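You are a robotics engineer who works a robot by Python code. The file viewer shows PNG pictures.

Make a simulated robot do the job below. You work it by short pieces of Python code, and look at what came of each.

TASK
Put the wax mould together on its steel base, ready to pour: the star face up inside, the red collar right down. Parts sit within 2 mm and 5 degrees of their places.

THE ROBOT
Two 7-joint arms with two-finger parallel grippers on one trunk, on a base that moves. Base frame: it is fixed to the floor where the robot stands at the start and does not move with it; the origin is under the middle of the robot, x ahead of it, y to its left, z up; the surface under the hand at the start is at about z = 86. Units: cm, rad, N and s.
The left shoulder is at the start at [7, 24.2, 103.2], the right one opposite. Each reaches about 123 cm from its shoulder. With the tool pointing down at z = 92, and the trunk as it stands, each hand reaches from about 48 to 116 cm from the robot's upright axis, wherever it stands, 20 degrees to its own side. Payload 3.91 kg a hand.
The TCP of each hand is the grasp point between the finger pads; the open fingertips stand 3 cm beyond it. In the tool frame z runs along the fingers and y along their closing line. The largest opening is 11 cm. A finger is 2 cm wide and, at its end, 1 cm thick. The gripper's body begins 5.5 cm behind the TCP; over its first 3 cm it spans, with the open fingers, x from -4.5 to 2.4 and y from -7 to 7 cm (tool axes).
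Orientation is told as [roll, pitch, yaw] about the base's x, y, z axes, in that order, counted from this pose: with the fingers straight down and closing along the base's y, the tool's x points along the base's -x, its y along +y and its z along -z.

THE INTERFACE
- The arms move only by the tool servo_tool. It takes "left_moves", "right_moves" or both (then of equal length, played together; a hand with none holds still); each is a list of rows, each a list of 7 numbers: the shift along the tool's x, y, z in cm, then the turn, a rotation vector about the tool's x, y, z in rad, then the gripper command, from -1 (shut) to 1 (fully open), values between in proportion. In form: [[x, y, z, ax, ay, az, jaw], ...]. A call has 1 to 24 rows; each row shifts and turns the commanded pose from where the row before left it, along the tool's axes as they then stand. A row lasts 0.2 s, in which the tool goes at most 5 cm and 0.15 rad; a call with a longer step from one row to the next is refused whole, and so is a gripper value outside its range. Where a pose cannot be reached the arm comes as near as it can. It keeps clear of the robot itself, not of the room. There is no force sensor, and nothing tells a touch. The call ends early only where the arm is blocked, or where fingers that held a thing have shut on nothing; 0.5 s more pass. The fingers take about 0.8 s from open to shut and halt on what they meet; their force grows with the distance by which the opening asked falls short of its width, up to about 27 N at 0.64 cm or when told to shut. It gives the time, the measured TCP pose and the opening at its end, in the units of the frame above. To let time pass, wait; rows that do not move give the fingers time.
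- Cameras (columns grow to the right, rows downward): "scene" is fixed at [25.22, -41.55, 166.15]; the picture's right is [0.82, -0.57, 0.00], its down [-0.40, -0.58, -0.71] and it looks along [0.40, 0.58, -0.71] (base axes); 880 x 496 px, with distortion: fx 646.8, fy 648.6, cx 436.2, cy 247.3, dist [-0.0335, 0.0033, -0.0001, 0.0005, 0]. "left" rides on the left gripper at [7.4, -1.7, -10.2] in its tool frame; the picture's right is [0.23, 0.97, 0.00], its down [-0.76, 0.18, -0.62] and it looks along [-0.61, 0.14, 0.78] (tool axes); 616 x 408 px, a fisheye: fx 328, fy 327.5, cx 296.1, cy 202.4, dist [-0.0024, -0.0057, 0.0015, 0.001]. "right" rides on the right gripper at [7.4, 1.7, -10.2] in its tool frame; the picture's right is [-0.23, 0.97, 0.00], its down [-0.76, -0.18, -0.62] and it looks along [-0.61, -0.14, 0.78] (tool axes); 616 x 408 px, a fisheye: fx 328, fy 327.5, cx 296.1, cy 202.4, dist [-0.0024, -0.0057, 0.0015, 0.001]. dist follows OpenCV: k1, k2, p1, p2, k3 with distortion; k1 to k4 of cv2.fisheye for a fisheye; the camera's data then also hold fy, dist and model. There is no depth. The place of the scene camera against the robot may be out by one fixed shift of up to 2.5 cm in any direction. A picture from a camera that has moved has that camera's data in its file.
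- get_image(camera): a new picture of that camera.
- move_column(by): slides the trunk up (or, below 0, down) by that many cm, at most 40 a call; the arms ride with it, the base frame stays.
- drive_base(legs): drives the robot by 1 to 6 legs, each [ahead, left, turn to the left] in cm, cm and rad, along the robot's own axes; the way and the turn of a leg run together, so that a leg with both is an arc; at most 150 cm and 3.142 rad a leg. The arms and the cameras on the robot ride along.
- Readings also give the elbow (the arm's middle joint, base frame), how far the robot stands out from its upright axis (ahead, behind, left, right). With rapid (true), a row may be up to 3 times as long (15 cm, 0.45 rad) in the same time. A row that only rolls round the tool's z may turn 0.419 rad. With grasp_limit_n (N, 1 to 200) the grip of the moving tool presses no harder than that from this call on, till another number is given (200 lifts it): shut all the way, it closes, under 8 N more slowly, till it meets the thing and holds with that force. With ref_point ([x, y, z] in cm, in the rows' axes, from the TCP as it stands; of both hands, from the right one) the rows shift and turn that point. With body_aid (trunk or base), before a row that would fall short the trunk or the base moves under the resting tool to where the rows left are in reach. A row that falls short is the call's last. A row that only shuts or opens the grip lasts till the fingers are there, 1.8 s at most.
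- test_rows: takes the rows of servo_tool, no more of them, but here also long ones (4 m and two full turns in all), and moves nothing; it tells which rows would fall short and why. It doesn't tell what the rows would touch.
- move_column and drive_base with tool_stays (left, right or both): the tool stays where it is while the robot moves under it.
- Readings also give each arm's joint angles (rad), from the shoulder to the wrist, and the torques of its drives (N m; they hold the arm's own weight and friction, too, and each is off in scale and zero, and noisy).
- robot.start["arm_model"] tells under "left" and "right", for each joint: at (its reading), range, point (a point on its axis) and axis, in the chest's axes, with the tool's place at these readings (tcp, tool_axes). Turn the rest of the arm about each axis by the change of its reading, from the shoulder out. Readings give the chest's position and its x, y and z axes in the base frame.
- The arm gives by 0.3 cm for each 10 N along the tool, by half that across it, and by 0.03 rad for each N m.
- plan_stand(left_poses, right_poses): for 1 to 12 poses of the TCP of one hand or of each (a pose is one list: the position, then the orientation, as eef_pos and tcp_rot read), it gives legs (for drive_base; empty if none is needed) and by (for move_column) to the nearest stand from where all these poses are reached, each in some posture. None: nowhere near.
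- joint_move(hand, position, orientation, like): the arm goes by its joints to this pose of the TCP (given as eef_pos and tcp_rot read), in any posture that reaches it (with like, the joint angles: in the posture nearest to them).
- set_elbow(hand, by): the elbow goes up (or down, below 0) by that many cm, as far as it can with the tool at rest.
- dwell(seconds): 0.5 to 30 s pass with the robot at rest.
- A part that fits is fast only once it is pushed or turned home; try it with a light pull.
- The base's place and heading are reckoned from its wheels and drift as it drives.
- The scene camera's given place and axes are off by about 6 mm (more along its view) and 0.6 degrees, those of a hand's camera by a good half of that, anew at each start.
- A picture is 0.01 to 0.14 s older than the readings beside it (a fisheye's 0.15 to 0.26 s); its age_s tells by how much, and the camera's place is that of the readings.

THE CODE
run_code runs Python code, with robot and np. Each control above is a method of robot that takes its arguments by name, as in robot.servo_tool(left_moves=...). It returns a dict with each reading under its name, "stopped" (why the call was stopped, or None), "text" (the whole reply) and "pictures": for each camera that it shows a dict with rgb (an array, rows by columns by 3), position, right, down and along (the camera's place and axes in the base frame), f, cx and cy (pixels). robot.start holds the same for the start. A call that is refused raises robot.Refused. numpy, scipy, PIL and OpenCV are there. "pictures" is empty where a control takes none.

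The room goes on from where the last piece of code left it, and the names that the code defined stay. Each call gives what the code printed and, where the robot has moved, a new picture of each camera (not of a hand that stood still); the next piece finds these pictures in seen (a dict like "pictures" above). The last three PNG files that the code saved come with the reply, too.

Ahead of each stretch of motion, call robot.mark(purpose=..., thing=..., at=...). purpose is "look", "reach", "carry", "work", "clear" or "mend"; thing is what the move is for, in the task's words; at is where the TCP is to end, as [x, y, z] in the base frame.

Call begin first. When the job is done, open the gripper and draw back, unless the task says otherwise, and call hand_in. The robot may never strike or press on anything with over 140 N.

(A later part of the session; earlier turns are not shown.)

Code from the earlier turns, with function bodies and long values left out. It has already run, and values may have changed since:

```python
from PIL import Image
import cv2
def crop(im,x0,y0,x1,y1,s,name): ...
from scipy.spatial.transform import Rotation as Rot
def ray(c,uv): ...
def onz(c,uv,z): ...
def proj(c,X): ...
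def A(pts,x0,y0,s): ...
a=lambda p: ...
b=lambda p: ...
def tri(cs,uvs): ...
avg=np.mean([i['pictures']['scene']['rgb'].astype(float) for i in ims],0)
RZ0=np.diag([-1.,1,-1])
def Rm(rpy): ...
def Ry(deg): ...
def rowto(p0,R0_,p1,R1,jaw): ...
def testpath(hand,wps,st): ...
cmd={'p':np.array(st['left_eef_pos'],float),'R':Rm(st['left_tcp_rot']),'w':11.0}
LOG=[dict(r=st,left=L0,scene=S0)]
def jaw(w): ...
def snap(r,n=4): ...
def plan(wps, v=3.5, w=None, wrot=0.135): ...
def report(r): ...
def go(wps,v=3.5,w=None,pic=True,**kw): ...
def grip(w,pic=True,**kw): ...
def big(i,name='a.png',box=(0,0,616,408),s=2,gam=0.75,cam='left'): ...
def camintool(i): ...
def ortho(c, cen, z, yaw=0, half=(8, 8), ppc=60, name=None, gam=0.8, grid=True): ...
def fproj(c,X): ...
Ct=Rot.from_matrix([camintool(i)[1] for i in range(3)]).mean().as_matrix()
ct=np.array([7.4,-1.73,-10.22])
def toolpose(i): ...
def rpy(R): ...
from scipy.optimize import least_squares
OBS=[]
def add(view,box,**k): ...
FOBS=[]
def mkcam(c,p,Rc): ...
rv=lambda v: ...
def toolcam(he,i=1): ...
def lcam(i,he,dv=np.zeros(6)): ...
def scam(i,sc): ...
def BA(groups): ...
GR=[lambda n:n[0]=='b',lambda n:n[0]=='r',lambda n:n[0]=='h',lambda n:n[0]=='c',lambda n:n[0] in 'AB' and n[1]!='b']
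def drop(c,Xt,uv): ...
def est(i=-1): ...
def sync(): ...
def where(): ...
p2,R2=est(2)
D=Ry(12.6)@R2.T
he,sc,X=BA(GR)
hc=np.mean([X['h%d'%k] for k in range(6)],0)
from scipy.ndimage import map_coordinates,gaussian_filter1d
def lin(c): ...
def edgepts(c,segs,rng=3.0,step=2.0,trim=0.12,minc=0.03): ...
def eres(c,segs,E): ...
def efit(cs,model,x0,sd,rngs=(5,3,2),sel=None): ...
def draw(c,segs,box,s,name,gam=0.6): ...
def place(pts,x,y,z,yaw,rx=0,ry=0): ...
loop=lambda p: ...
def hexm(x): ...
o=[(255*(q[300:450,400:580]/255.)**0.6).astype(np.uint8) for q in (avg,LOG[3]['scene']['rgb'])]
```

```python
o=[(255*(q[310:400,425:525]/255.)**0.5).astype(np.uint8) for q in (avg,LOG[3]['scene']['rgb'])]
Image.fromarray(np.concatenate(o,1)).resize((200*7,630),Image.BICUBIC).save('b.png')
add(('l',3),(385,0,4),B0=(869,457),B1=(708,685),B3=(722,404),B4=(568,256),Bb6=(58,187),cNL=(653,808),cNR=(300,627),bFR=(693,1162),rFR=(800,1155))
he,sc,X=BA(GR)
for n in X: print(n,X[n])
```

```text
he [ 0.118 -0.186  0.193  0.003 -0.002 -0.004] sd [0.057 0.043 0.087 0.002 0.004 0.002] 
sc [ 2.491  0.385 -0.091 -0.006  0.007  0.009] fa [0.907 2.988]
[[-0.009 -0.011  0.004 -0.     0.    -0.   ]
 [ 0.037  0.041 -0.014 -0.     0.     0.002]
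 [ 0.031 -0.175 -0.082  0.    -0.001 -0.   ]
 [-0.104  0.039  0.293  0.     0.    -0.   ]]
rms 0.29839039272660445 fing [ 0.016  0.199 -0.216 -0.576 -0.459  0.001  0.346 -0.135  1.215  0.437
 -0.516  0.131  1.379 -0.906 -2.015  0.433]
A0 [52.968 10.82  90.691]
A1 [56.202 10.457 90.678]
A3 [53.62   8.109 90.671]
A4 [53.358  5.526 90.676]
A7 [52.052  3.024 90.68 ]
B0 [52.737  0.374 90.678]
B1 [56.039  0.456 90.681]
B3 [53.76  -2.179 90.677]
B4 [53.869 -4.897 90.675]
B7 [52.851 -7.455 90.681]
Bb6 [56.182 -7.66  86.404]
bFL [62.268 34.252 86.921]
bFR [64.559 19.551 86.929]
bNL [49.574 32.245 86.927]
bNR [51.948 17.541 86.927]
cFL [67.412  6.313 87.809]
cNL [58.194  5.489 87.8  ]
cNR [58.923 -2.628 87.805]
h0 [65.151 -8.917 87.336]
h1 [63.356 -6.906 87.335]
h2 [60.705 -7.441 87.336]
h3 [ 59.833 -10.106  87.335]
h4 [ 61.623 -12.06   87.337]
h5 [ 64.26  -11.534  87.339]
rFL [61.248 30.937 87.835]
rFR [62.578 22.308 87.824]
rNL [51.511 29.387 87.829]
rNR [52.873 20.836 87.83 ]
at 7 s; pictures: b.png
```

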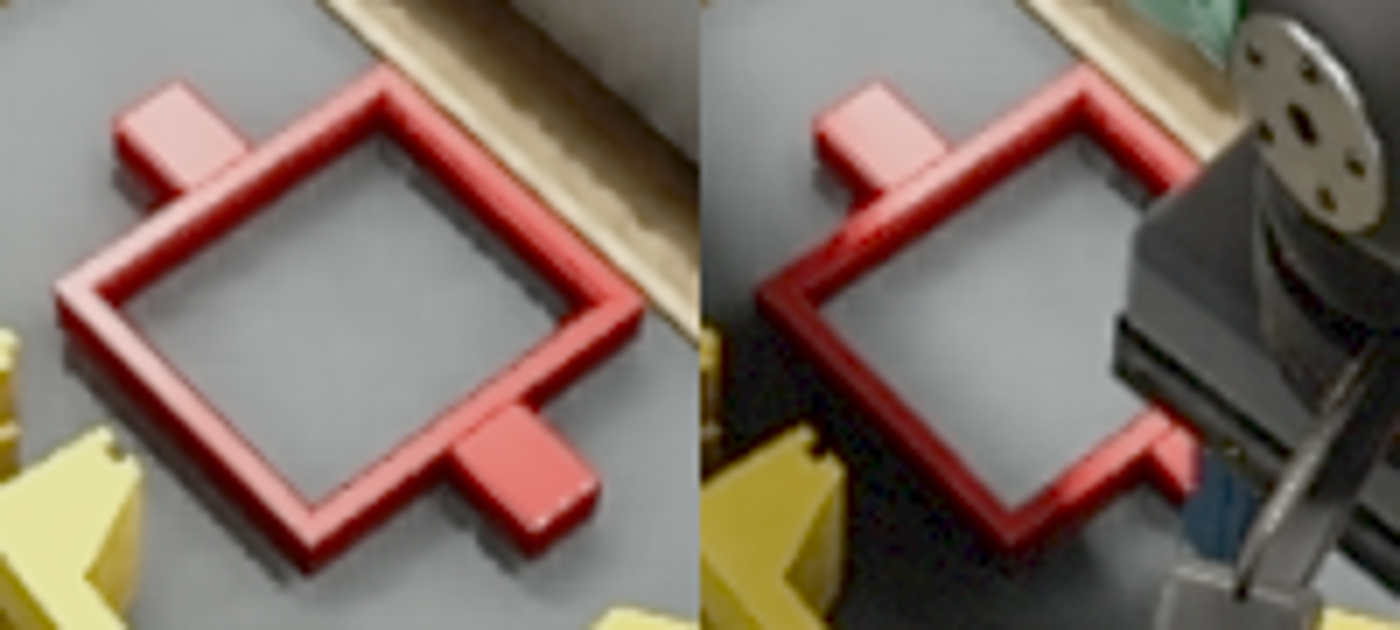

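```python
n=robot.get_image(camera='left')['pictures']['left'];print(n['position'],n['age_s'],LOG[3]['left']['position'],LOG[3]['left']['age_s'],seen['left']['position'],seen['left']['age_s'])
tc=toolcam(he)
def tcam(c): return mkcam(c,RZ0@(ct+he[:3]),RZ0@rv(he[3:])@Ct)   # hand frame: base-like axes at yaw 0, origin TCP
for c in (LOG[3]['r']['pictures'].get('left'),LOG[3]['left'],seen['left'],n):
    if c: efit([tcam(c)],hexm,[-.3,-.1,-3,0,2.7],[1,1,1,3,.0001])
print(LOG[3]['r']['text'])
```

```text
[ 55.92 -12.54 100.17] 0.186 [ 55.92 -12.54 100.17] 0.186 [ 55.92 -12.54 100.17] 0.186
fit [-0.221 -0.128 -2.986 -0.323  2.7  ] sd [0.006 0.003 0.011 0.171 0.   ] n [122] med 0.2
fit [-0.218 -0.127 -2.99  -0.31   2.7  ] sd [0.006 0.003 0.011 0.17  0.   ] n [122] med 0.2
fit [-0.222 -0.127 -2.983 -0.332  2.7  ] sd [0.006 0.003 0.011 0.17  0.   ] n [122] med 0.2
time_s: 7.0
left_eef_pos: [62.8, -9.36, 89.99]
left_tcp_rot: [0.004, 0.001, 0.204]
left_width: 5.82
left_joint angles: [1.66, 0.377, -1.539, 1.955, 1.663, -1.6, 1.784]
left_joint torques: [38.03, -0.07, 24.5, 0.15, -0.06, -0.12, 0.16]
left_elbow: [58.52, 40.45, 107.91]
right_eef_pos: [70.34, -23.05, 116.29]
right_tcp_rot: [-0.001, 0.003, 0.0]
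right_width: 11.0
right_joint angles: [1.806, 0.805, -1.232, 1.806, -1.278, 2.014, -2.046]
right_joint torques: [38.57, -7.45, 17.36, -4.45, 0.27, 0.48, 0.17]
right_elbow: [45.79, -60.81, 113.73]
left joints allow a turn about the tool's z of: [4.712, -1.222]
trunk travel left (down, up): [-47.7, 46.3]
robot x, y, heading: [0.14, 0.06, -0.001]
stands out: [76.7, 27.0, 47.5, 70.4]
chest position: [1.08, -0.11, 103.19]
chest axes: [[0.9999, 0.0, -0.0102], [0.0, 1.0, 0.0021], [0.0102, -0.0021, 0.9999]]
at 7 s; pictures: none, as the robot has not moved
```

```python
def rest(s=0.5):
    r=robot.dwell(seconds=s);report(r);snap(r);print('LOG',len(LOG)-1);where()
rest()
efit([tcam(LOG[-1]['left'])],hexm,[-.3,-.1,-2.8,0,2.7],[1,1,1,3,.0001])
```

```text
t 7.5 stopped None pos [62.78, -9.35, 90.04] cmd [62.777 -9.311 89.89 ] rot deg [ 0.229 -0.057 11.688] w 5.82
 q [1.662, 0.377, -1.539, 1.955, 1.663, -1.6, 1.784] tau [38.3, -0.34, 24.12, -0.28, -0.03, -0.17, 0.1] chest [1.06, -0.1, 103.2] [0.14, 0.06, -0.001]
LOG 4
est [62.779 -9.343 90.012] [ 0.157  0.004 11.64 ]
fit [-0.287 -0.091 -2.692 -0.287  2.7  ] sd [0.006 0.003 0.009 0.152 0.   ] n [125] med 0.11
at 8 s; pictures: scene
```

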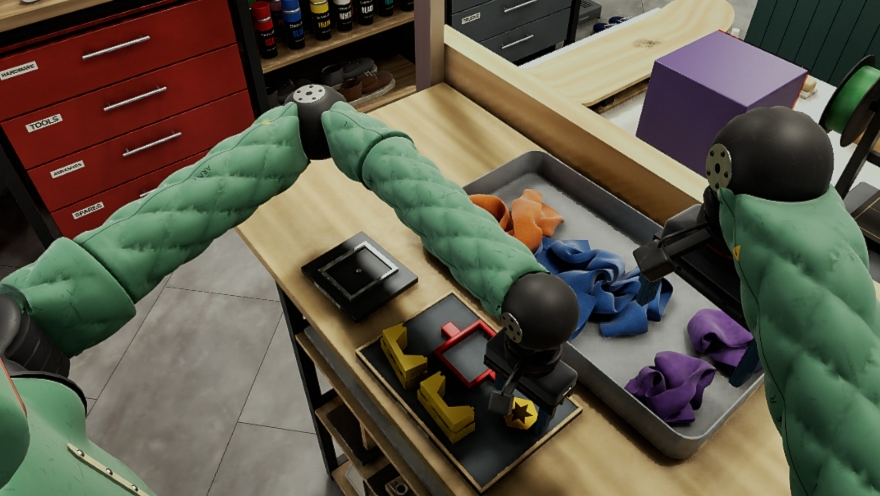

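```python
def go(wps,v=3.5,w=None,pic=True,settle=2,pre=[],post=[],**kw):
    rows,p,R,w1=plan(wps,v,w)
    rows=list(pre)+rows+[[0,0,0,0,0,0,jaw(w1)]]*(settle if pic else 0)+list(post)
    r=robot.servo_tool(left_moves=rows,**kw)
    cmd.update(p=p,R=R,w=w1);report(r)
    if pic: snap(r);print('LOG',len(LOG)-1);where()
    return r
go([([62.52,-9.42,89.58],Ry(11.3))],pic=False)
grip(0,grasp_limit_n=20)
efit([tcam(LOG[-1]['left'])],hexm,[0,0,-2.4,0,2.7],[1,1,1,3,.0001])
big(5,'a.png',(160,80,460,300),4,gam=0.6)
```

```text
t 8.3 stopped None pos [62.48, -9.28, 89.9] cmd [62.52 -9.42 89.58] rot deg [-0.057 -0.057 11.345] w 5.83
 q [1.66, 0.377, -1.539, 1.96, 1.66, -1.599, 1.784] tau [35.26, -1.54, 22.62, 2.42, 0.33, 0.15, 0.15] chest [1.06, -0.09, 103.2] [0.14, 0.06, -0.001]
t 9.6 stopped None pos [62.37, -9.43, 89.83] cmd [62.52 -9.42 89.58] rot deg [-0.057  0.    11.345] w 4.58
 q [1.658, 0.377, -1.539, 1.962, 1.662, -1.597, 1.785] tau [36.18, -0.99, 21.22, -0.14, -0.05, 0.05, 0.12] chest [1.02, -0.08, 103.2] [0.14, 0.06, -0.001]
LOG 5
fit [ 0.056  0.062 -2.564  0.095  2.7  ] sd [0.008 0.004 0.012 0.202 0.   ] n [117] med 0.29
at 10 s; pictures: scene, left, a.png
```

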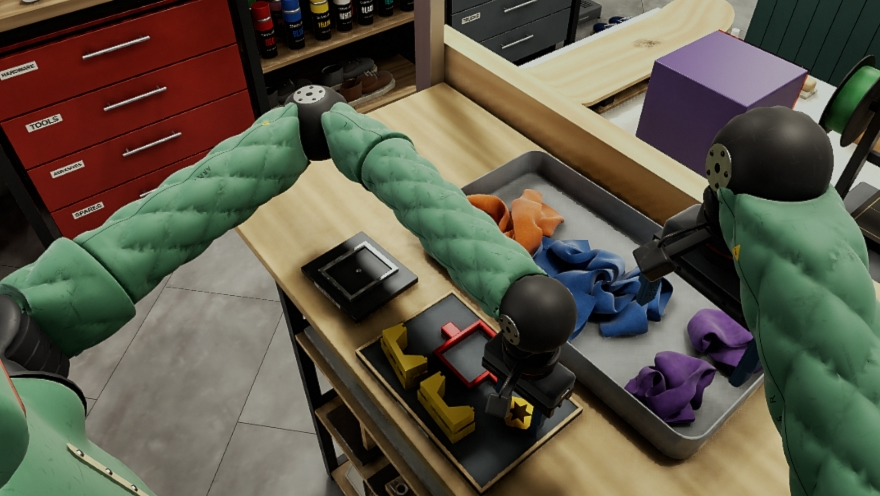

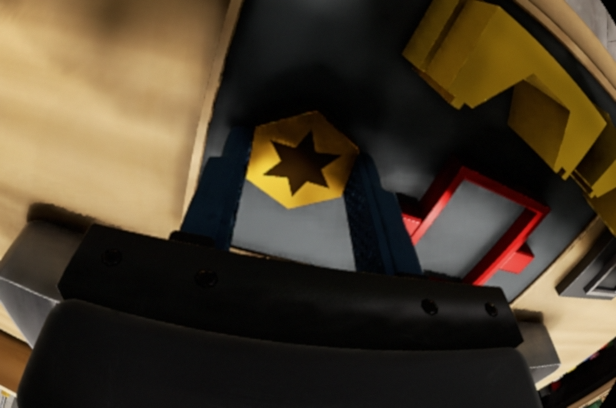

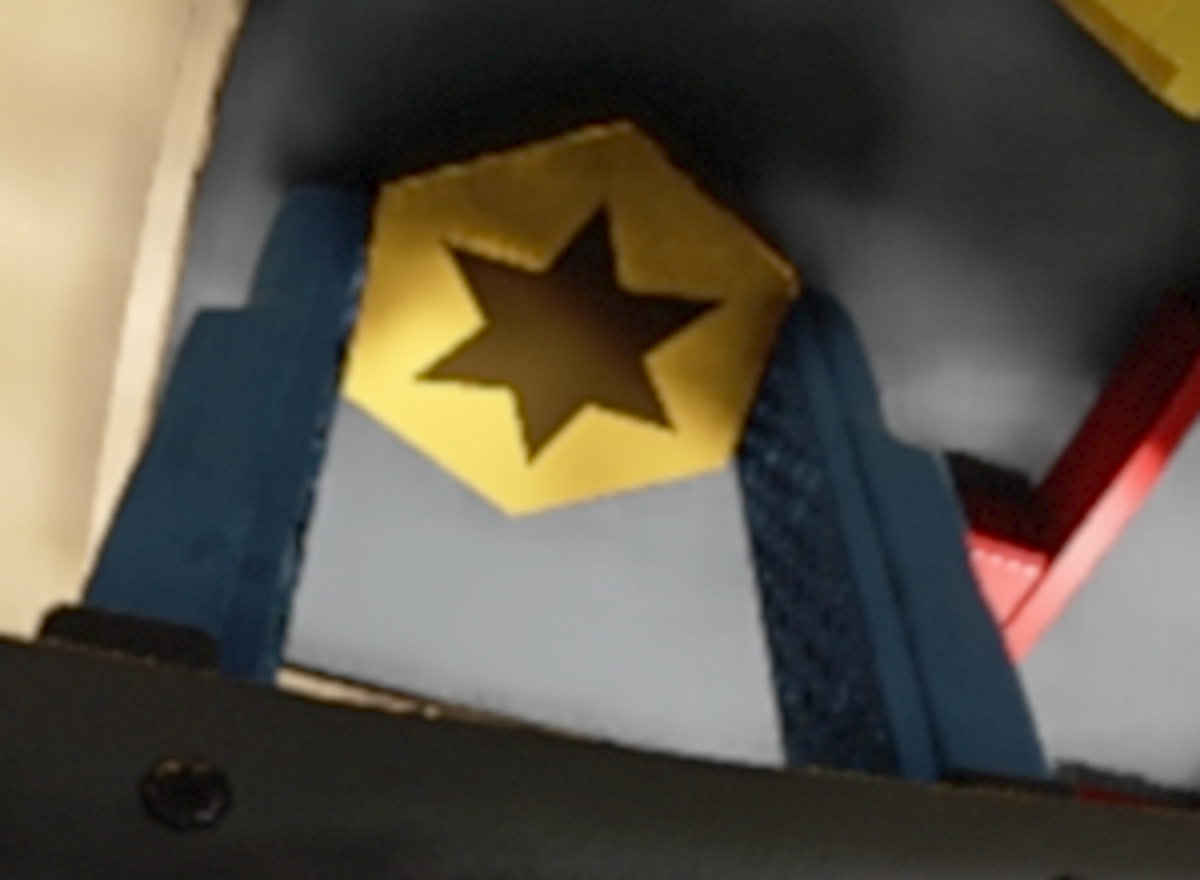

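```python
robot.mark(purpose='carry',thing='star plate',at=[57.05,25.9,90.2])
r=go([([62.5,-9.2,92.5],Ry(11.3),2.5),([62.0,-5,95],Ry(11)),([58,21,95],Ry(9)),([57.1,25.5,93.5],Ry(8.9),3),([57.05,25.9,92.0],Ry(8.9),1.5)],v=4)
big(6,'a.png',(110,10,470,280),4,gam=0.7)
big(6,'b.png',(290,220,430,330),8,gam=0.6,cam='scene')
efit([tcam(LOG[-1]['left'])],hexm,[0,0,-2.5,0,2.7],[1,1,1,3,.0001])
```

```text
t 13.5 stopped None pos [57.22, 25.75, 92.06] cmd [57.05 25.9  92.  ] rot deg [ 0.115 -0.229  9.167] w 4.58
 q [1.665, 1.098, -1.485, 2.292, 1.703, -1.669, 1.363] tau [25.97, -3.52, 22.04, -1.04, 0.0, -0.18, 0.25] chest [0.87, 0.04, 103.09] [0.14, 0.06, -0.001]
LOG 6
est [57.171 25.739 92.028] [ 0.1   -0.242  9.166]
fit [ 0.048  0.054 -2.535  0.357  2.7  ] sd [0.01  0.003 0.014 0.224 0.   ] n [114] med 0.36
at 13 s; pictures: scene, left, a.png, b.png
```

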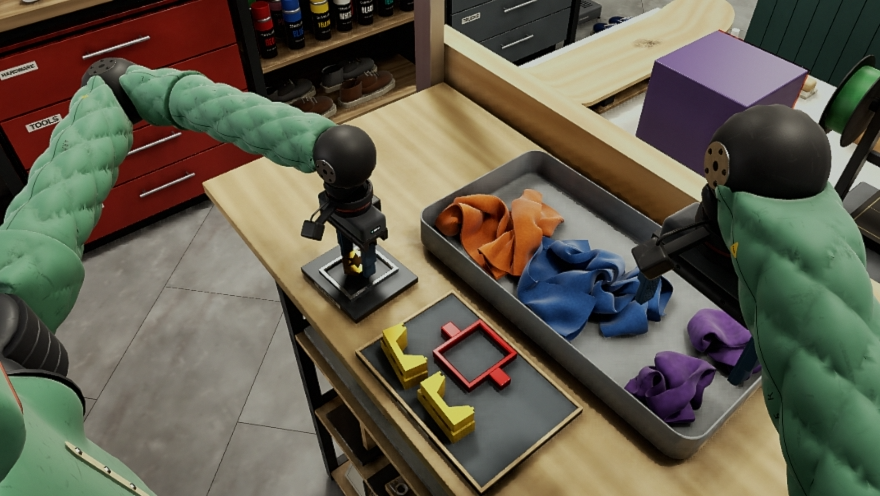

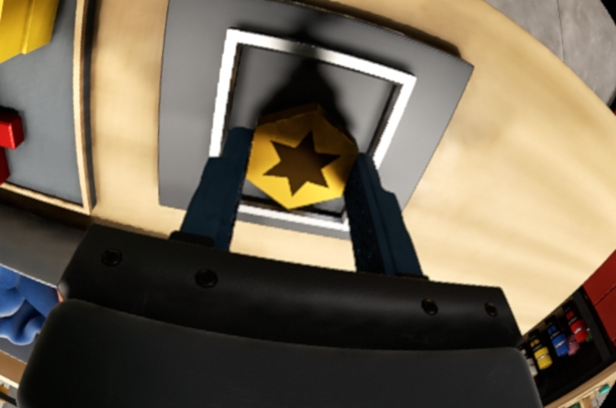

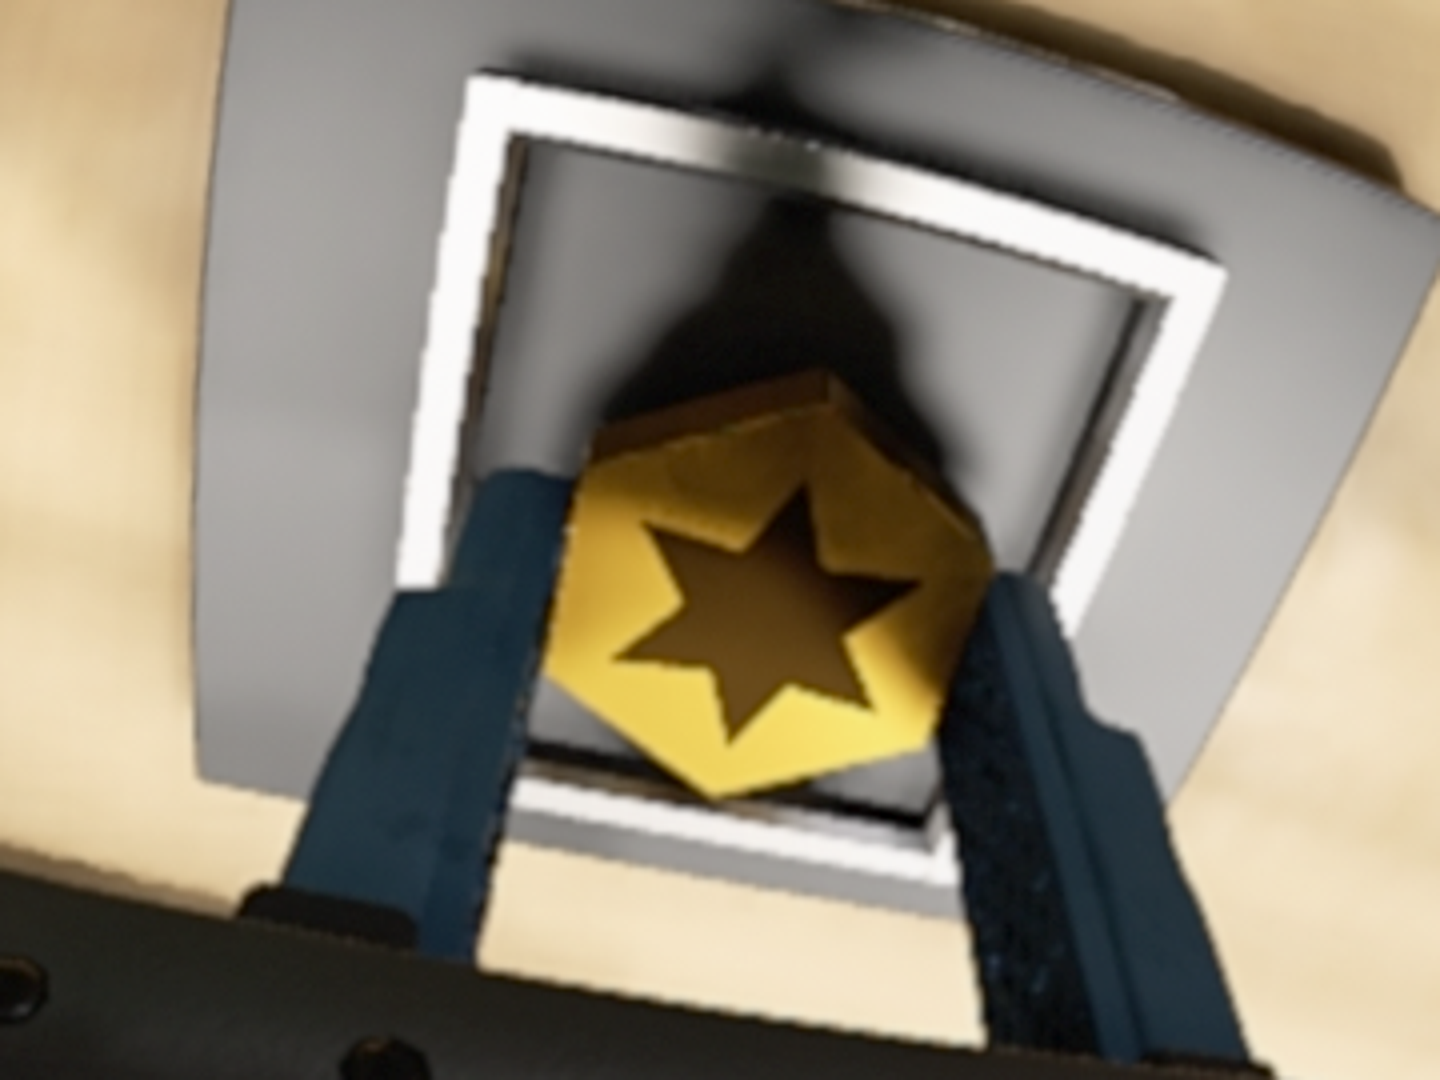

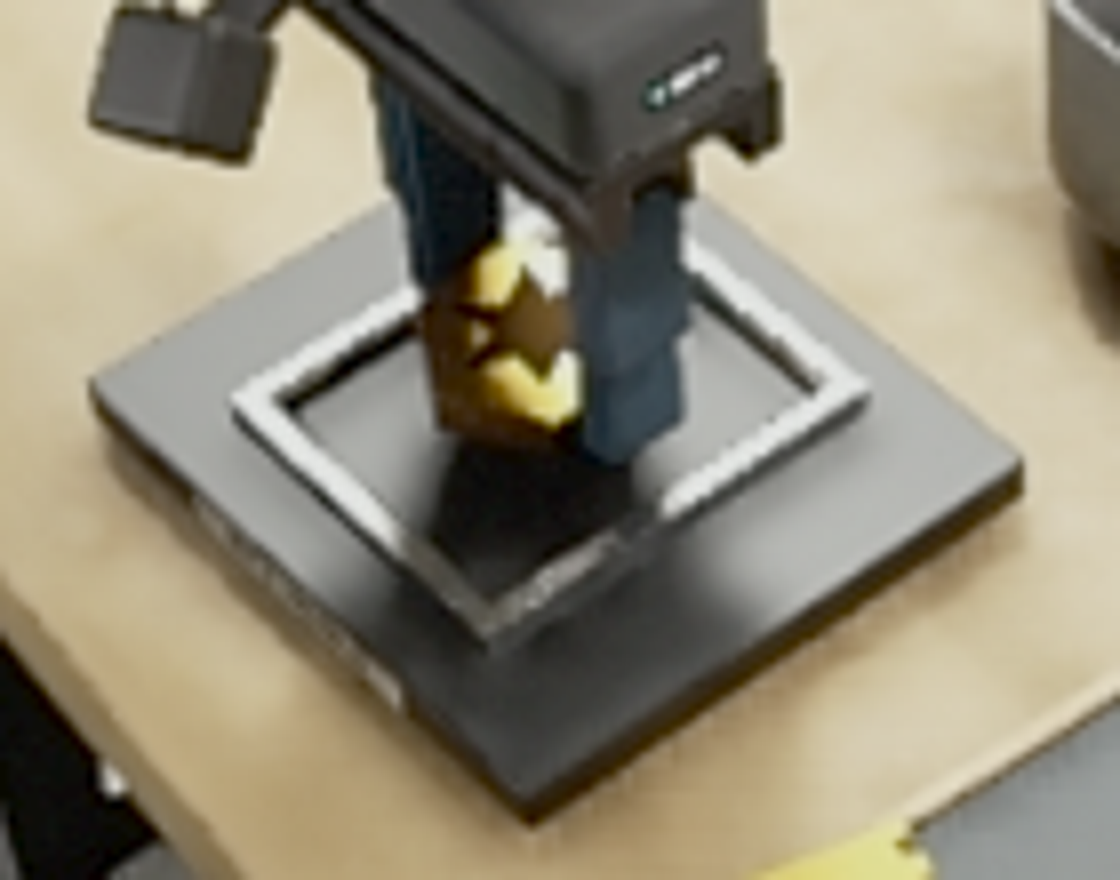

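```python
add(('l',6),(110,10,4),rNR=(469,75),rNL=(1227,269),bFR=(196,777))
# view 4 by tracking from view 3
g3=cv2.cvtColor((255*(LOG[3]['left']['rgb']/255.)**.6).astype(np.uint8),cv2.COLOR_RGB2GRAY);g4=cv2.cvtColor((255*(LOG[4]['left']['rgb']/255.)**.6).astype(np.uint8),cv2.COLOR_RGB2GRAY)
o3=[o for o in OBS if o[1]==('l',3)]
q,ok,_=cv2.calcOpticalFlowPyrLK(g3,g4,np.float32([o[2] for o in o3]),None,winSize=(15,15))
for o,u in zip(o3,q): OBS.append((o[0],('l',4),u.astype(float)))
print(q-np.array([o[2] for o in o3]))
STALE={1:[.15,.25,.2],2:[.15,.4,.08],3:[.15,.1,.4]}
def BA(groups,verbose=True):
    names=sorted({o[0] for o in OBS if sum(q[0]==o[0] for q in OBS)>1});views=sorted({o[1][1] for o in OBS if o[1][0]=='l'})
    obs=[o for o in OBS if o[0] in names];z6=np.zeros(6)
    X0=[tri([lcam(o[1][1],he) if o[1][0]=='l' else scam(0,sc) for o in obs if o[0]==n],[o[2] for o in obs if o[0]==n])[0] for n in names]
    nv=len(views);W=np.array([STALE.get(v,[.045]*3)+[.003 if v in STALE else .001]*3 for v in views])
    by={}
    for o in obs: by.setdefault(o[1],[]).append(o)
    def f(x):
        he_,sc_,fa=x[:6],x[6:12],x[12:14];dv=x[14:14+6*nv].reshape(-1,6);X=dict(zip(names,x[14+6*nv:].reshape(-1,3)))
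        cs={('l',v):lcam(v,he_,dv[k]) for k,v in enumerate(views)};s=scam(0,sc_)
        r=[((fproj(cs.get(v,s),[X[o[0]] for o in os])-[o[2] for o in os])/0.4).ravel() for v,os in by.items()]
        tc=toolcam(he_)
        r+=[(fproj(tc,[q[0]*fa[0],q[1],fa[1]])[0]-uv)/0.7 for uv,q in FOBS]
        r+=[he_[:3]/.25,he_[3:]/.005,sc_[:3]/1.5,sc_[3:]/.01,(fa-[1,3])/[.1,.07],(dv/W).ravel()]
        for g in groups:
            z=np.array([X[n][2] for n in names if g(n)]);r.append((z-z.mean())/.02)
        return np.concatenate(r)
    s=least_squares(f,np.r_[he,sc,1,3,np.zeros(6*nv),np.ravel(X0)],loss='soft_l1')
    x=s.x;sd=np.sqrt(np.diag(np.linalg.inv(s.jac.T@s.jac)))
    print('he',x[:6],'sd',sd[:6],'\nsc',x[6:12],'fa',x[12:14]);print(views,x[14:14+6*nv].reshape(-1,6));print('rms',np.sqrt(np.mean(s.fun[:2*len(obs)]**2))*.4)
    global DV;DV=dict(zip(views,x[14:14+6*nv].reshape(-1,6)))
    return x[:6],x[6:12],dict(zip(names,x[14+6*nv:].reshape(-1,3)))
he,sc,X=BA(GR)
for n in X: print(n,X[n])
rect=lambda a,b:np.array([[a,b],[-a,b],[-a,-b],[a,-b]])
def rimm(x): return loop(place(rect(x[4],x[5]),*x[:4]))+loop(place(rect(x[4]-x[6],x[5]-x[6]),*x[:4]))
def starm(x):
    t=np.radians(np.arange(12)*30);return loop(place(np.c_[np.cos(t),np.sin(t)]*np.tile([x[4],x[5]],6)[:,None],*x[:4]))
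LC=lambda i:lcam(i,he,DV.get(i,np.zeros(6)))
nf=lambda e:not((195<e[2][0]<255 and e[2][1]>150) or (255<=e[2][0]<400 and 145<e[2][1]<213) or (345<e[2][0] and e[2][1]>145))
zr=X['rNL'][2]
x0=[57.05,25.9,zr,8.9,4.9,4.33,.55]
efit([LC(1)],rimm,x0,[1,1,.001,3,.3,.3,.2])
xr=efit([LC(6)],rimm,x0,[1,1,.001,3,.3,.3,.2],sel=[nf])
efit([scam(1,sc)],rimm,x0,[1,1,.001,3,.3,.3,.2],rngs=(1.5,1.5))
zh=X['h0'][2]
efit([LC(4)],hexm,[62.5,-9.45,zh,11.4,2.7],[1,1,.001,3,.2]);efit([LC(2)],hexm,[62.5,-9.45,zh,11.4,2.7],[1,1,.001,3,.2])
xs=efit([LC(4)],starm,[62.5,-9.45,zh,11.4,1.8,.9],[1,1,.001,3,.2,.2],rngs=(3,2,2))
xs6=efit([LC(6)],starm,[57.2,25.8,89.6,9,*xs[4:]],[1,1,1,3,.0001,.0001],rngs=(3,2,2))
draw(scam(6,sc),starm(xs6)+hexm([*xs6[:4],2.7])+rimm(xr),(310,235,410,310),12,'b.png')
draw(LC(6),starm(xs6)+hexm([*xs6[:4],2.7])+hexm([*xs6[:2],xs6[2]-1,xs6[3],2.7])+rimm(xr),(180,10,440,250),4,'a.png')
```

```text
[[ 2.378  0.893]
 [ 1.94   1.862]
 [ 1.69   2.965]
 [ 0.699  2.889]
 [ 0.008  2.342]
 [-0.131  1.782]
 [ 5.738  1.931]
 [ 4.91   3.082]
 [ 5.586  1.776]
 [ 5.87   1.737]
 [ 3.218 -0.002]
 [ 2.947  2.897]
 [ 3.05   1.225]
 [ 1.932  1.82 ]
 [ 2.025  1.643]]
he [ 0.133 -0.146  0.195  0.005 -0.003 -0.003] sd [0.056 0.039 0.087 0.002 0.003 0.002] 
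sc [ 2.484  0.5   -0.164 -0.007  0.006  0.008] fa [0.908 2.987]
[0, 1, 2, 3, 4, 6] [[ 0.015 -0.044  0.016 -0.001 -0.     0.   ]
 [ 0.115 -0.007 -0.013 -0.     0.001  0.002]
 [ 0.046 -0.199 -0.028  0.001 -0.002 -0.   ]
 [-0.082  0.011  0.363  0.    -0.    -0.   ]
 [ 0.009 -0.011  0.018  0.     0.    -0.   ]
 [-0.042  0.111 -0.033  0.     0.     0.   ]]
rms 0.2942628204653836
A0 [53.02  10.779 90.747]
A1 [56.249 10.41  90.733]
A3 [53.67   8.067 90.727]
A4 [53.402  5.482 90.733]
A7 [52.094  2.983 90.737]
B0 [52.765  0.343 90.739]
B1 [56.087  0.453 90.742]
B3 [53.786 -2.212 90.734]
B4 [53.902 -4.914 90.732]
B7 [52.876 -7.47  90.739]
Bb6 [56.203 -7.694 86.513]
bFL [62.315 34.157 86.981]
bFR [64.6   19.45  86.996]
bNL [49.656 32.158 86.99 ]
bNR [52.009 17.491 86.989]
cFL [67.446  6.255 87.873]
cNL [58.249  5.442 87.863]
cNR [58.947 -2.669 87.866]
h0 [65.142 -8.953 87.453]
h1 [63.357 -6.949 87.453]
h2 [60.713 -7.483 87.454]
h3 [ 59.827 -10.116  87.453]
h4 [ 61.626 -12.086  87.455]
h5 [ 64.252 -11.563  87.456]
rFL [61.314 30.856 87.869]
rFR [62.628 22.237 87.858]
rNL [51.6   29.32  87.863]
rNR [52.936 20.784 87.864]
fit [56.963 25.774 87.863  8.918  4.777  4.338  0.546] sd [0.003 0.002 0.001 0.045 0.004 0.003 0.003] n [304] med 0.13
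fit [57.145 25.819 87.863  8.78   4.942  4.335  0.532] sd [0.002 0.002 0.001 0.037 0.002 0.002 0.002] n [323] med 0.1
fit [57.088 25.784 87.863  8.72   4.957  4.357  0.627] sd [0.011 0.012 0.001 0.197 0.012 0.012 0.015] n [127] med 0.19
fit [62.46  -9.521 87.453 11.21   2.676] sd [0.002 0.002 0.001 0.152 0.002] n [125] med 0.11
fit [62.489 -9.523 87.453 11.191  2.672] sd [0.003 0.003 0.001 0.206 0.003] n [94] med 0.11
fit [62.505 -9.496 87.453 11.169  1.855  0.912] sd [0.003 0.002 0.001 0.086 0.01  0.005] n [104] med 0.11
fit [57.145 25.912 89.604  8.936  1.855  0.912] sd [0.017 0.008 0.03  0.087 0.    0.   ] n [103] med 0.12
at 13 s; pictures: b.png, a.png
```

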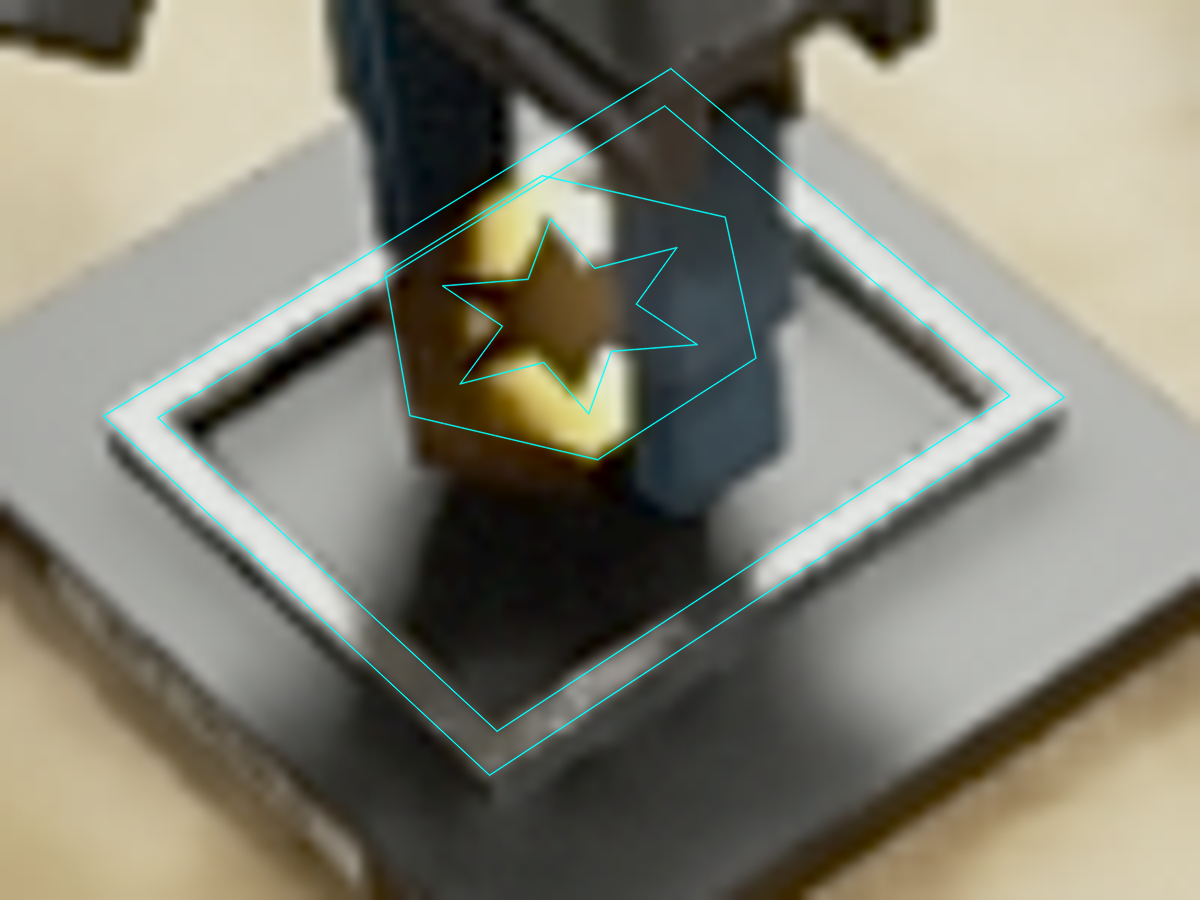

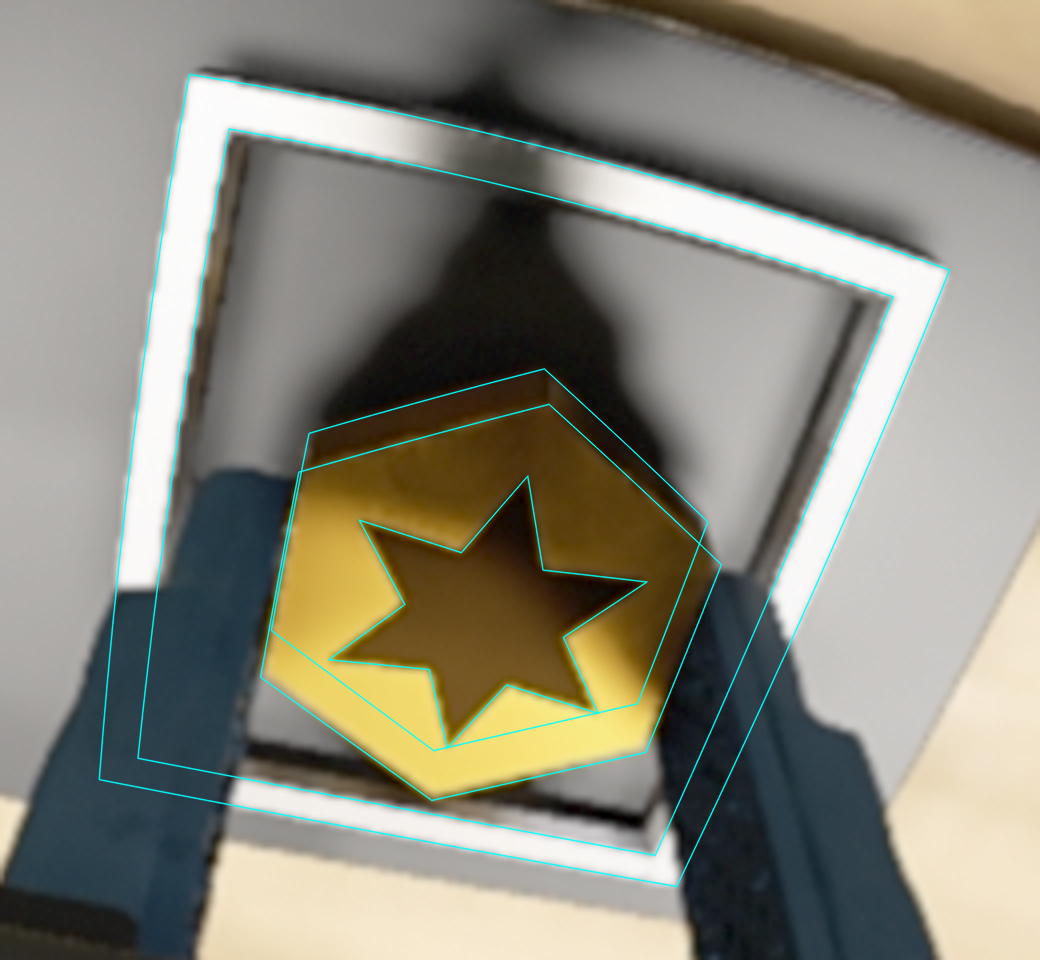

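```python
RIM=[4.94,4.335,.535];STAR=xs[4:]
def rimfit(c,sel=nf):
    return efit([c],rimm,[57.1,25.8,zr,8.8,*RIM],[1,1,.3,3,.0001,.0001,.02],sel=[sel])
def hexcheck():
    c=lcam(-1,he);p,R=est();xr=rimfit(c)
    xs=efit([c],starm,[p[0],p[1]+.05,p[2]-2.4,8.9,*STAR],[1,1,1,3,.0001,.0001],rngs=(3,2,2))
    print('hex - rim',xs[:4]-xr[:4])
r=go([([57.08,25.83,91.1],Ry(8.75))],v=.5)
hexcheck()
```

```text
t 14.3 stopped None pos [56.83, 25.73, 91.36] cmd [57.08 25.83 91.1 ] rot deg [0.115 0.    8.594] w 4.58
 q [1.655, 1.1, -1.489, 2.299, 1.693, -1.66, 1.358] tau [26.04, -2.23, 22.38, -1.03, 0.0, -0.04, 0.12] chest [0.88, 0.04, 103.09] [0.14, 0.06, -0.001]
LOG 7
est [56.909 25.727 91.326] [ 0.08  -0.041  8.623]
fit [57.139 25.836 87.892  8.728  4.94   4.335  0.532] sd [0.002 0.002 0.005 0.038 0.    0.    0.002] n [327] med 0.2
fit [56.936 25.792 88.907  8.438  1.855  0.912] sd [0.017 0.008 0.03  0.087 0.    0.   ] n [102] med 0.12
hex - rim [-0.203 -0.044  1.015 -0.291]
at 14 s; pictures: scene, left
```

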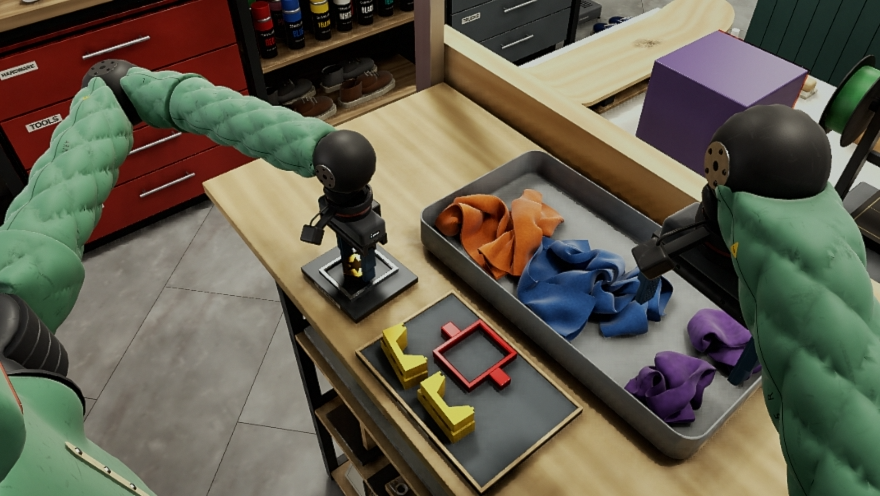

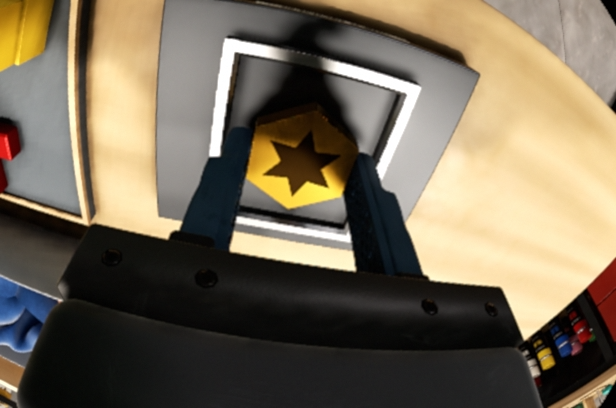

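```python
r=go([([57.27,25.87,90.85],Ry(8.9))],v=.5)
hexcheck()
```

```text
t 15.0 stopped None pos [57.11, 25.77, 91.08] cmd [57.27 25.87 90.85] rot deg [0.115 0.    8.594] w 4.58
 q [1.649, 1.098, -1.491, 2.293, 1.688, -1.658, 1.354] tau [26.28, -1.92, 22.45, -0.51, -0.09, -0.09, 0.12] chest [0.88, 0.05, 103.09] [0.14, 0.06, -0.001]
LOG 8
est [57.134 25.781 91.012] [ 0.077 -0.05   8.662]
fit [57.12  25.839 87.829  8.796  4.94   4.335  0.532] sd [0.002 0.002 0.004 0.039 0.    0.    0.002] n [324] med 0.17
fit [57.17  25.849 88.58   8.524  1.855  0.912] sd [0.017 0.008 0.03  0.088 0.    0.   ] n [102] med 0.11
hex - rim [ 0.05   0.01   0.751 -0.272]
at 15 s; pictures: scene
```

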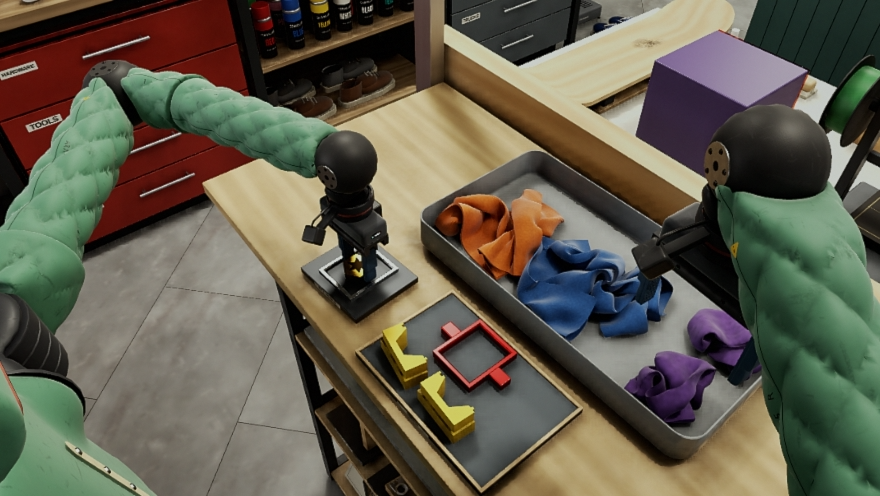

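```python
r=go([([57.25,25.87,90.08],Ry(9.0))],v=.4)
hexcheck()
big(9,'a.png',(110,10,470,280),4,gam=0.6)
```

```text
t 15.9 stopped None pos [57.16, 25.88, 90.35] cmd [57.25 25.87 90.08] rot deg [ 0.057 -0.172  9.167] w 4.58
 q [1.641, 1.098, -1.496, 2.293, 1.676, -1.651, 1.361] tau [25.52, -1.95, 21.05, -0.55, 0.14, 0.12, 0.1] chest [0.86, 0.05, 103.09] [0.14, 0.06, -0.001]
LOG 9
est [57.209 25.775 90.333] [ 0.04  -0.145  9.186]
fit [57.09  25.835 87.784  8.735  4.94   4.335  0.527] sd [0.002 0.002 0.004 0.038 0.    0.    0.002] n [321] med 0.16
fit [57.241 25.841 87.907  9.007  1.855  0.912] sd [0.017 0.008 0.03  0.088 0.    0.   ] n [102] med 0.11
hex - rim [0.151 0.006 0.123 0.272]
at 16 s; pictures: scene, left, a.png
```

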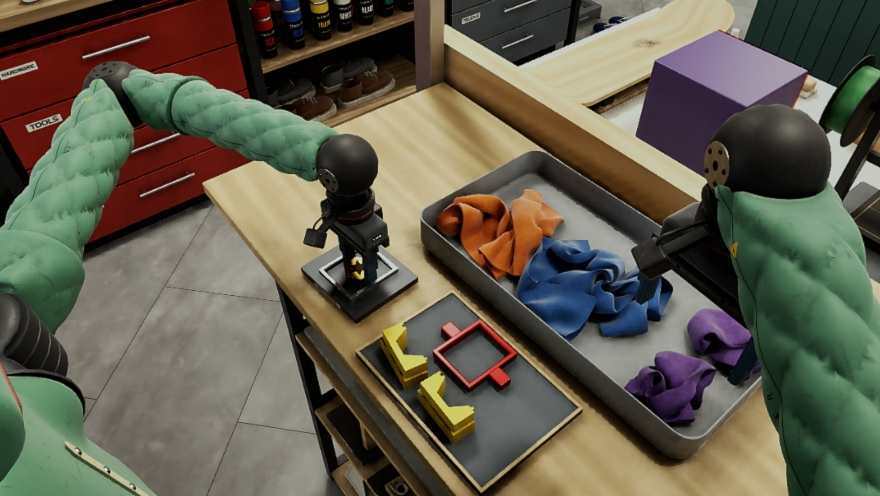

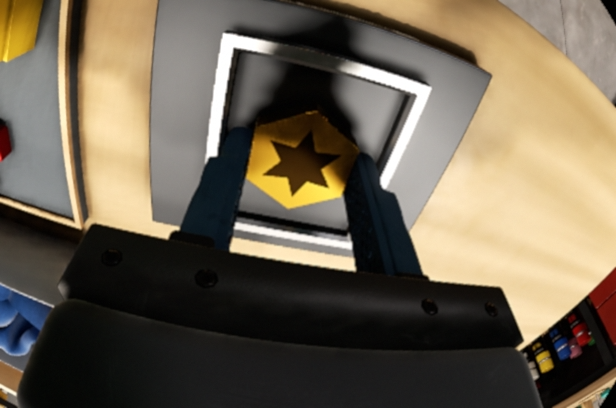

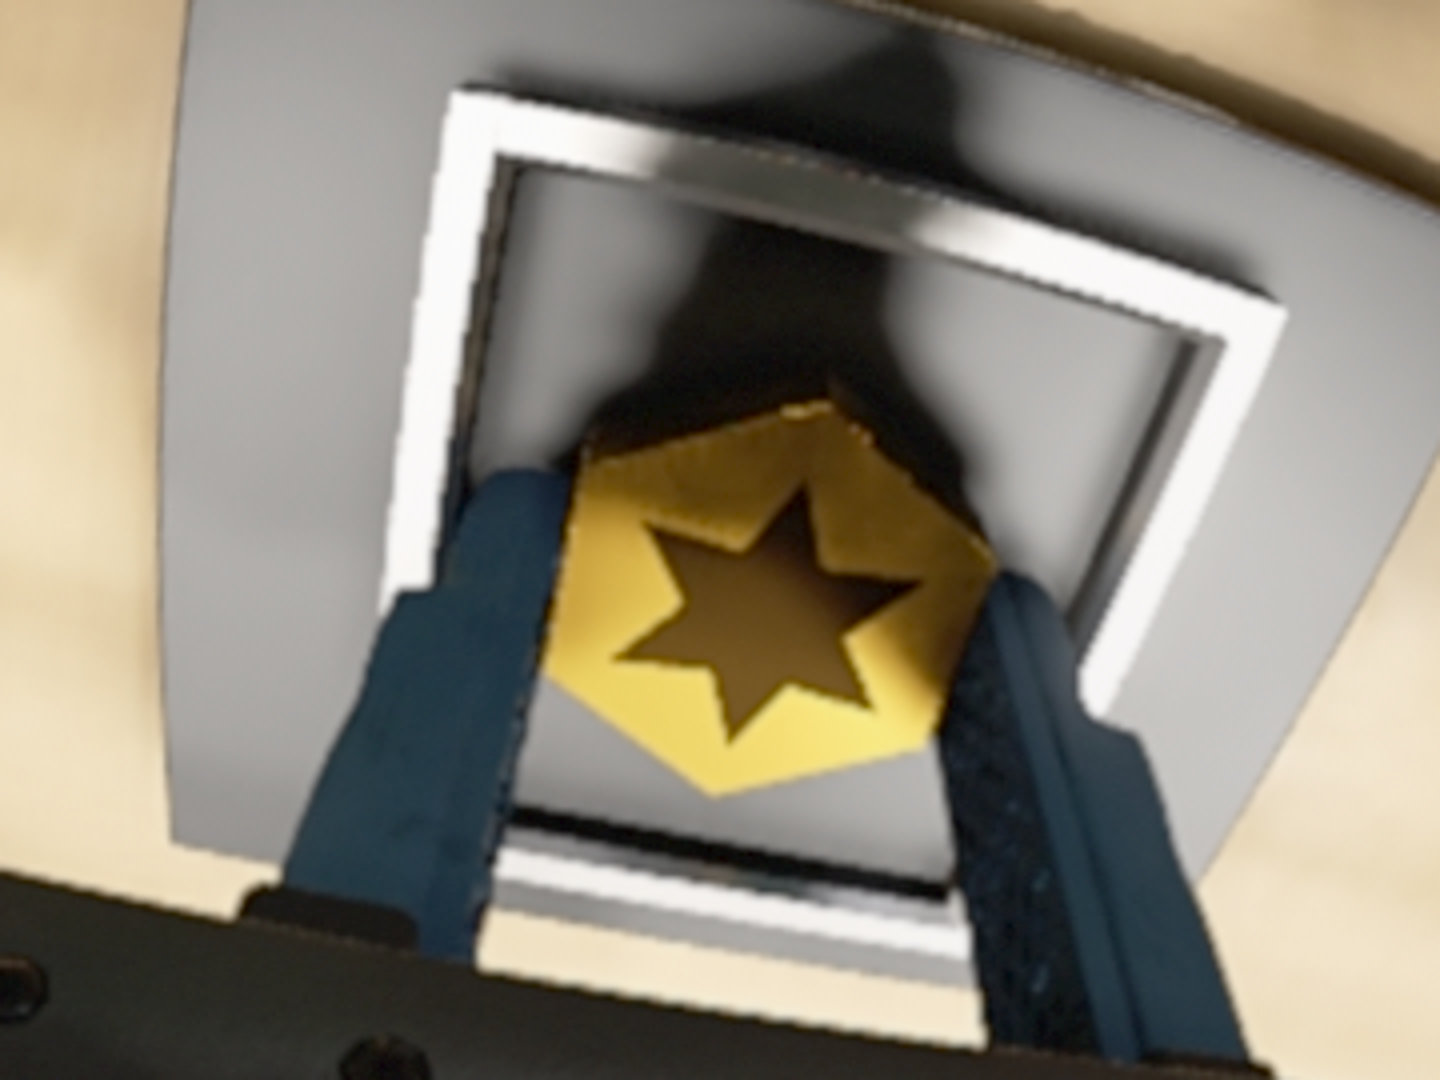

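```python
robot.mark(purpose='work',thing='star plate',at=[57.12,25.8,90.25])
r=go([([57.13,25.86,89.93],Ry(8.9))],v=.4)
hexcheck()
c=lcam(-1,he);p,R=est()
efit([c],hexm,[p[0],p[1]+.05,p[2]-2.45,8.9,2.675],[1,1,1,3,.0001],rngs=(2,1.5),sel=[lambda e:e[0]!=4])
ortho(c,(57.1,25.83),87.86,8.75,half=(5.5,5.5),ppc=90,name='a.png',gam=.6);
```

```text
t 16.6 stopped None pos [57.12, 25.87, 90.35] cmd [57.13 25.86 89.93] rot deg [-0.057 -0.115  9.167] w 4.58
 q [1.641, 1.098, -1.494, 2.295, 1.674, -1.651, 1.365] tau [21.89, -3.81, 17.95, 2.83, 0.8, 0.81, 0.08] chest [0.86, 0.07, 103.1] [0.14, 0.06, -0.001]
LOG 10
est [57.195 25.831 90.369] [-0.011 -0.2    9.25 ]
fit [57.123 25.898 87.823  8.732  4.94   4.335  0.529] sd [0.002 0.002 0.004 0.038 0.    0.    0.002] n [318] med 0.18
fit [57.231 25.897 87.95   9.116  1.855  0.912] sd [0.017 0.008 0.03  0.088 0.    0.   ] n [102] med 0.11
hex - rim [ 0.108 -0.001  0.127  0.384]
fit [57.187 25.863 87.943  9.269  2.675] sd [0.006 0.004 0.011 0.198 0.   ] n [103] med 0.2
at 17 s; pictures: scene, a.png
```

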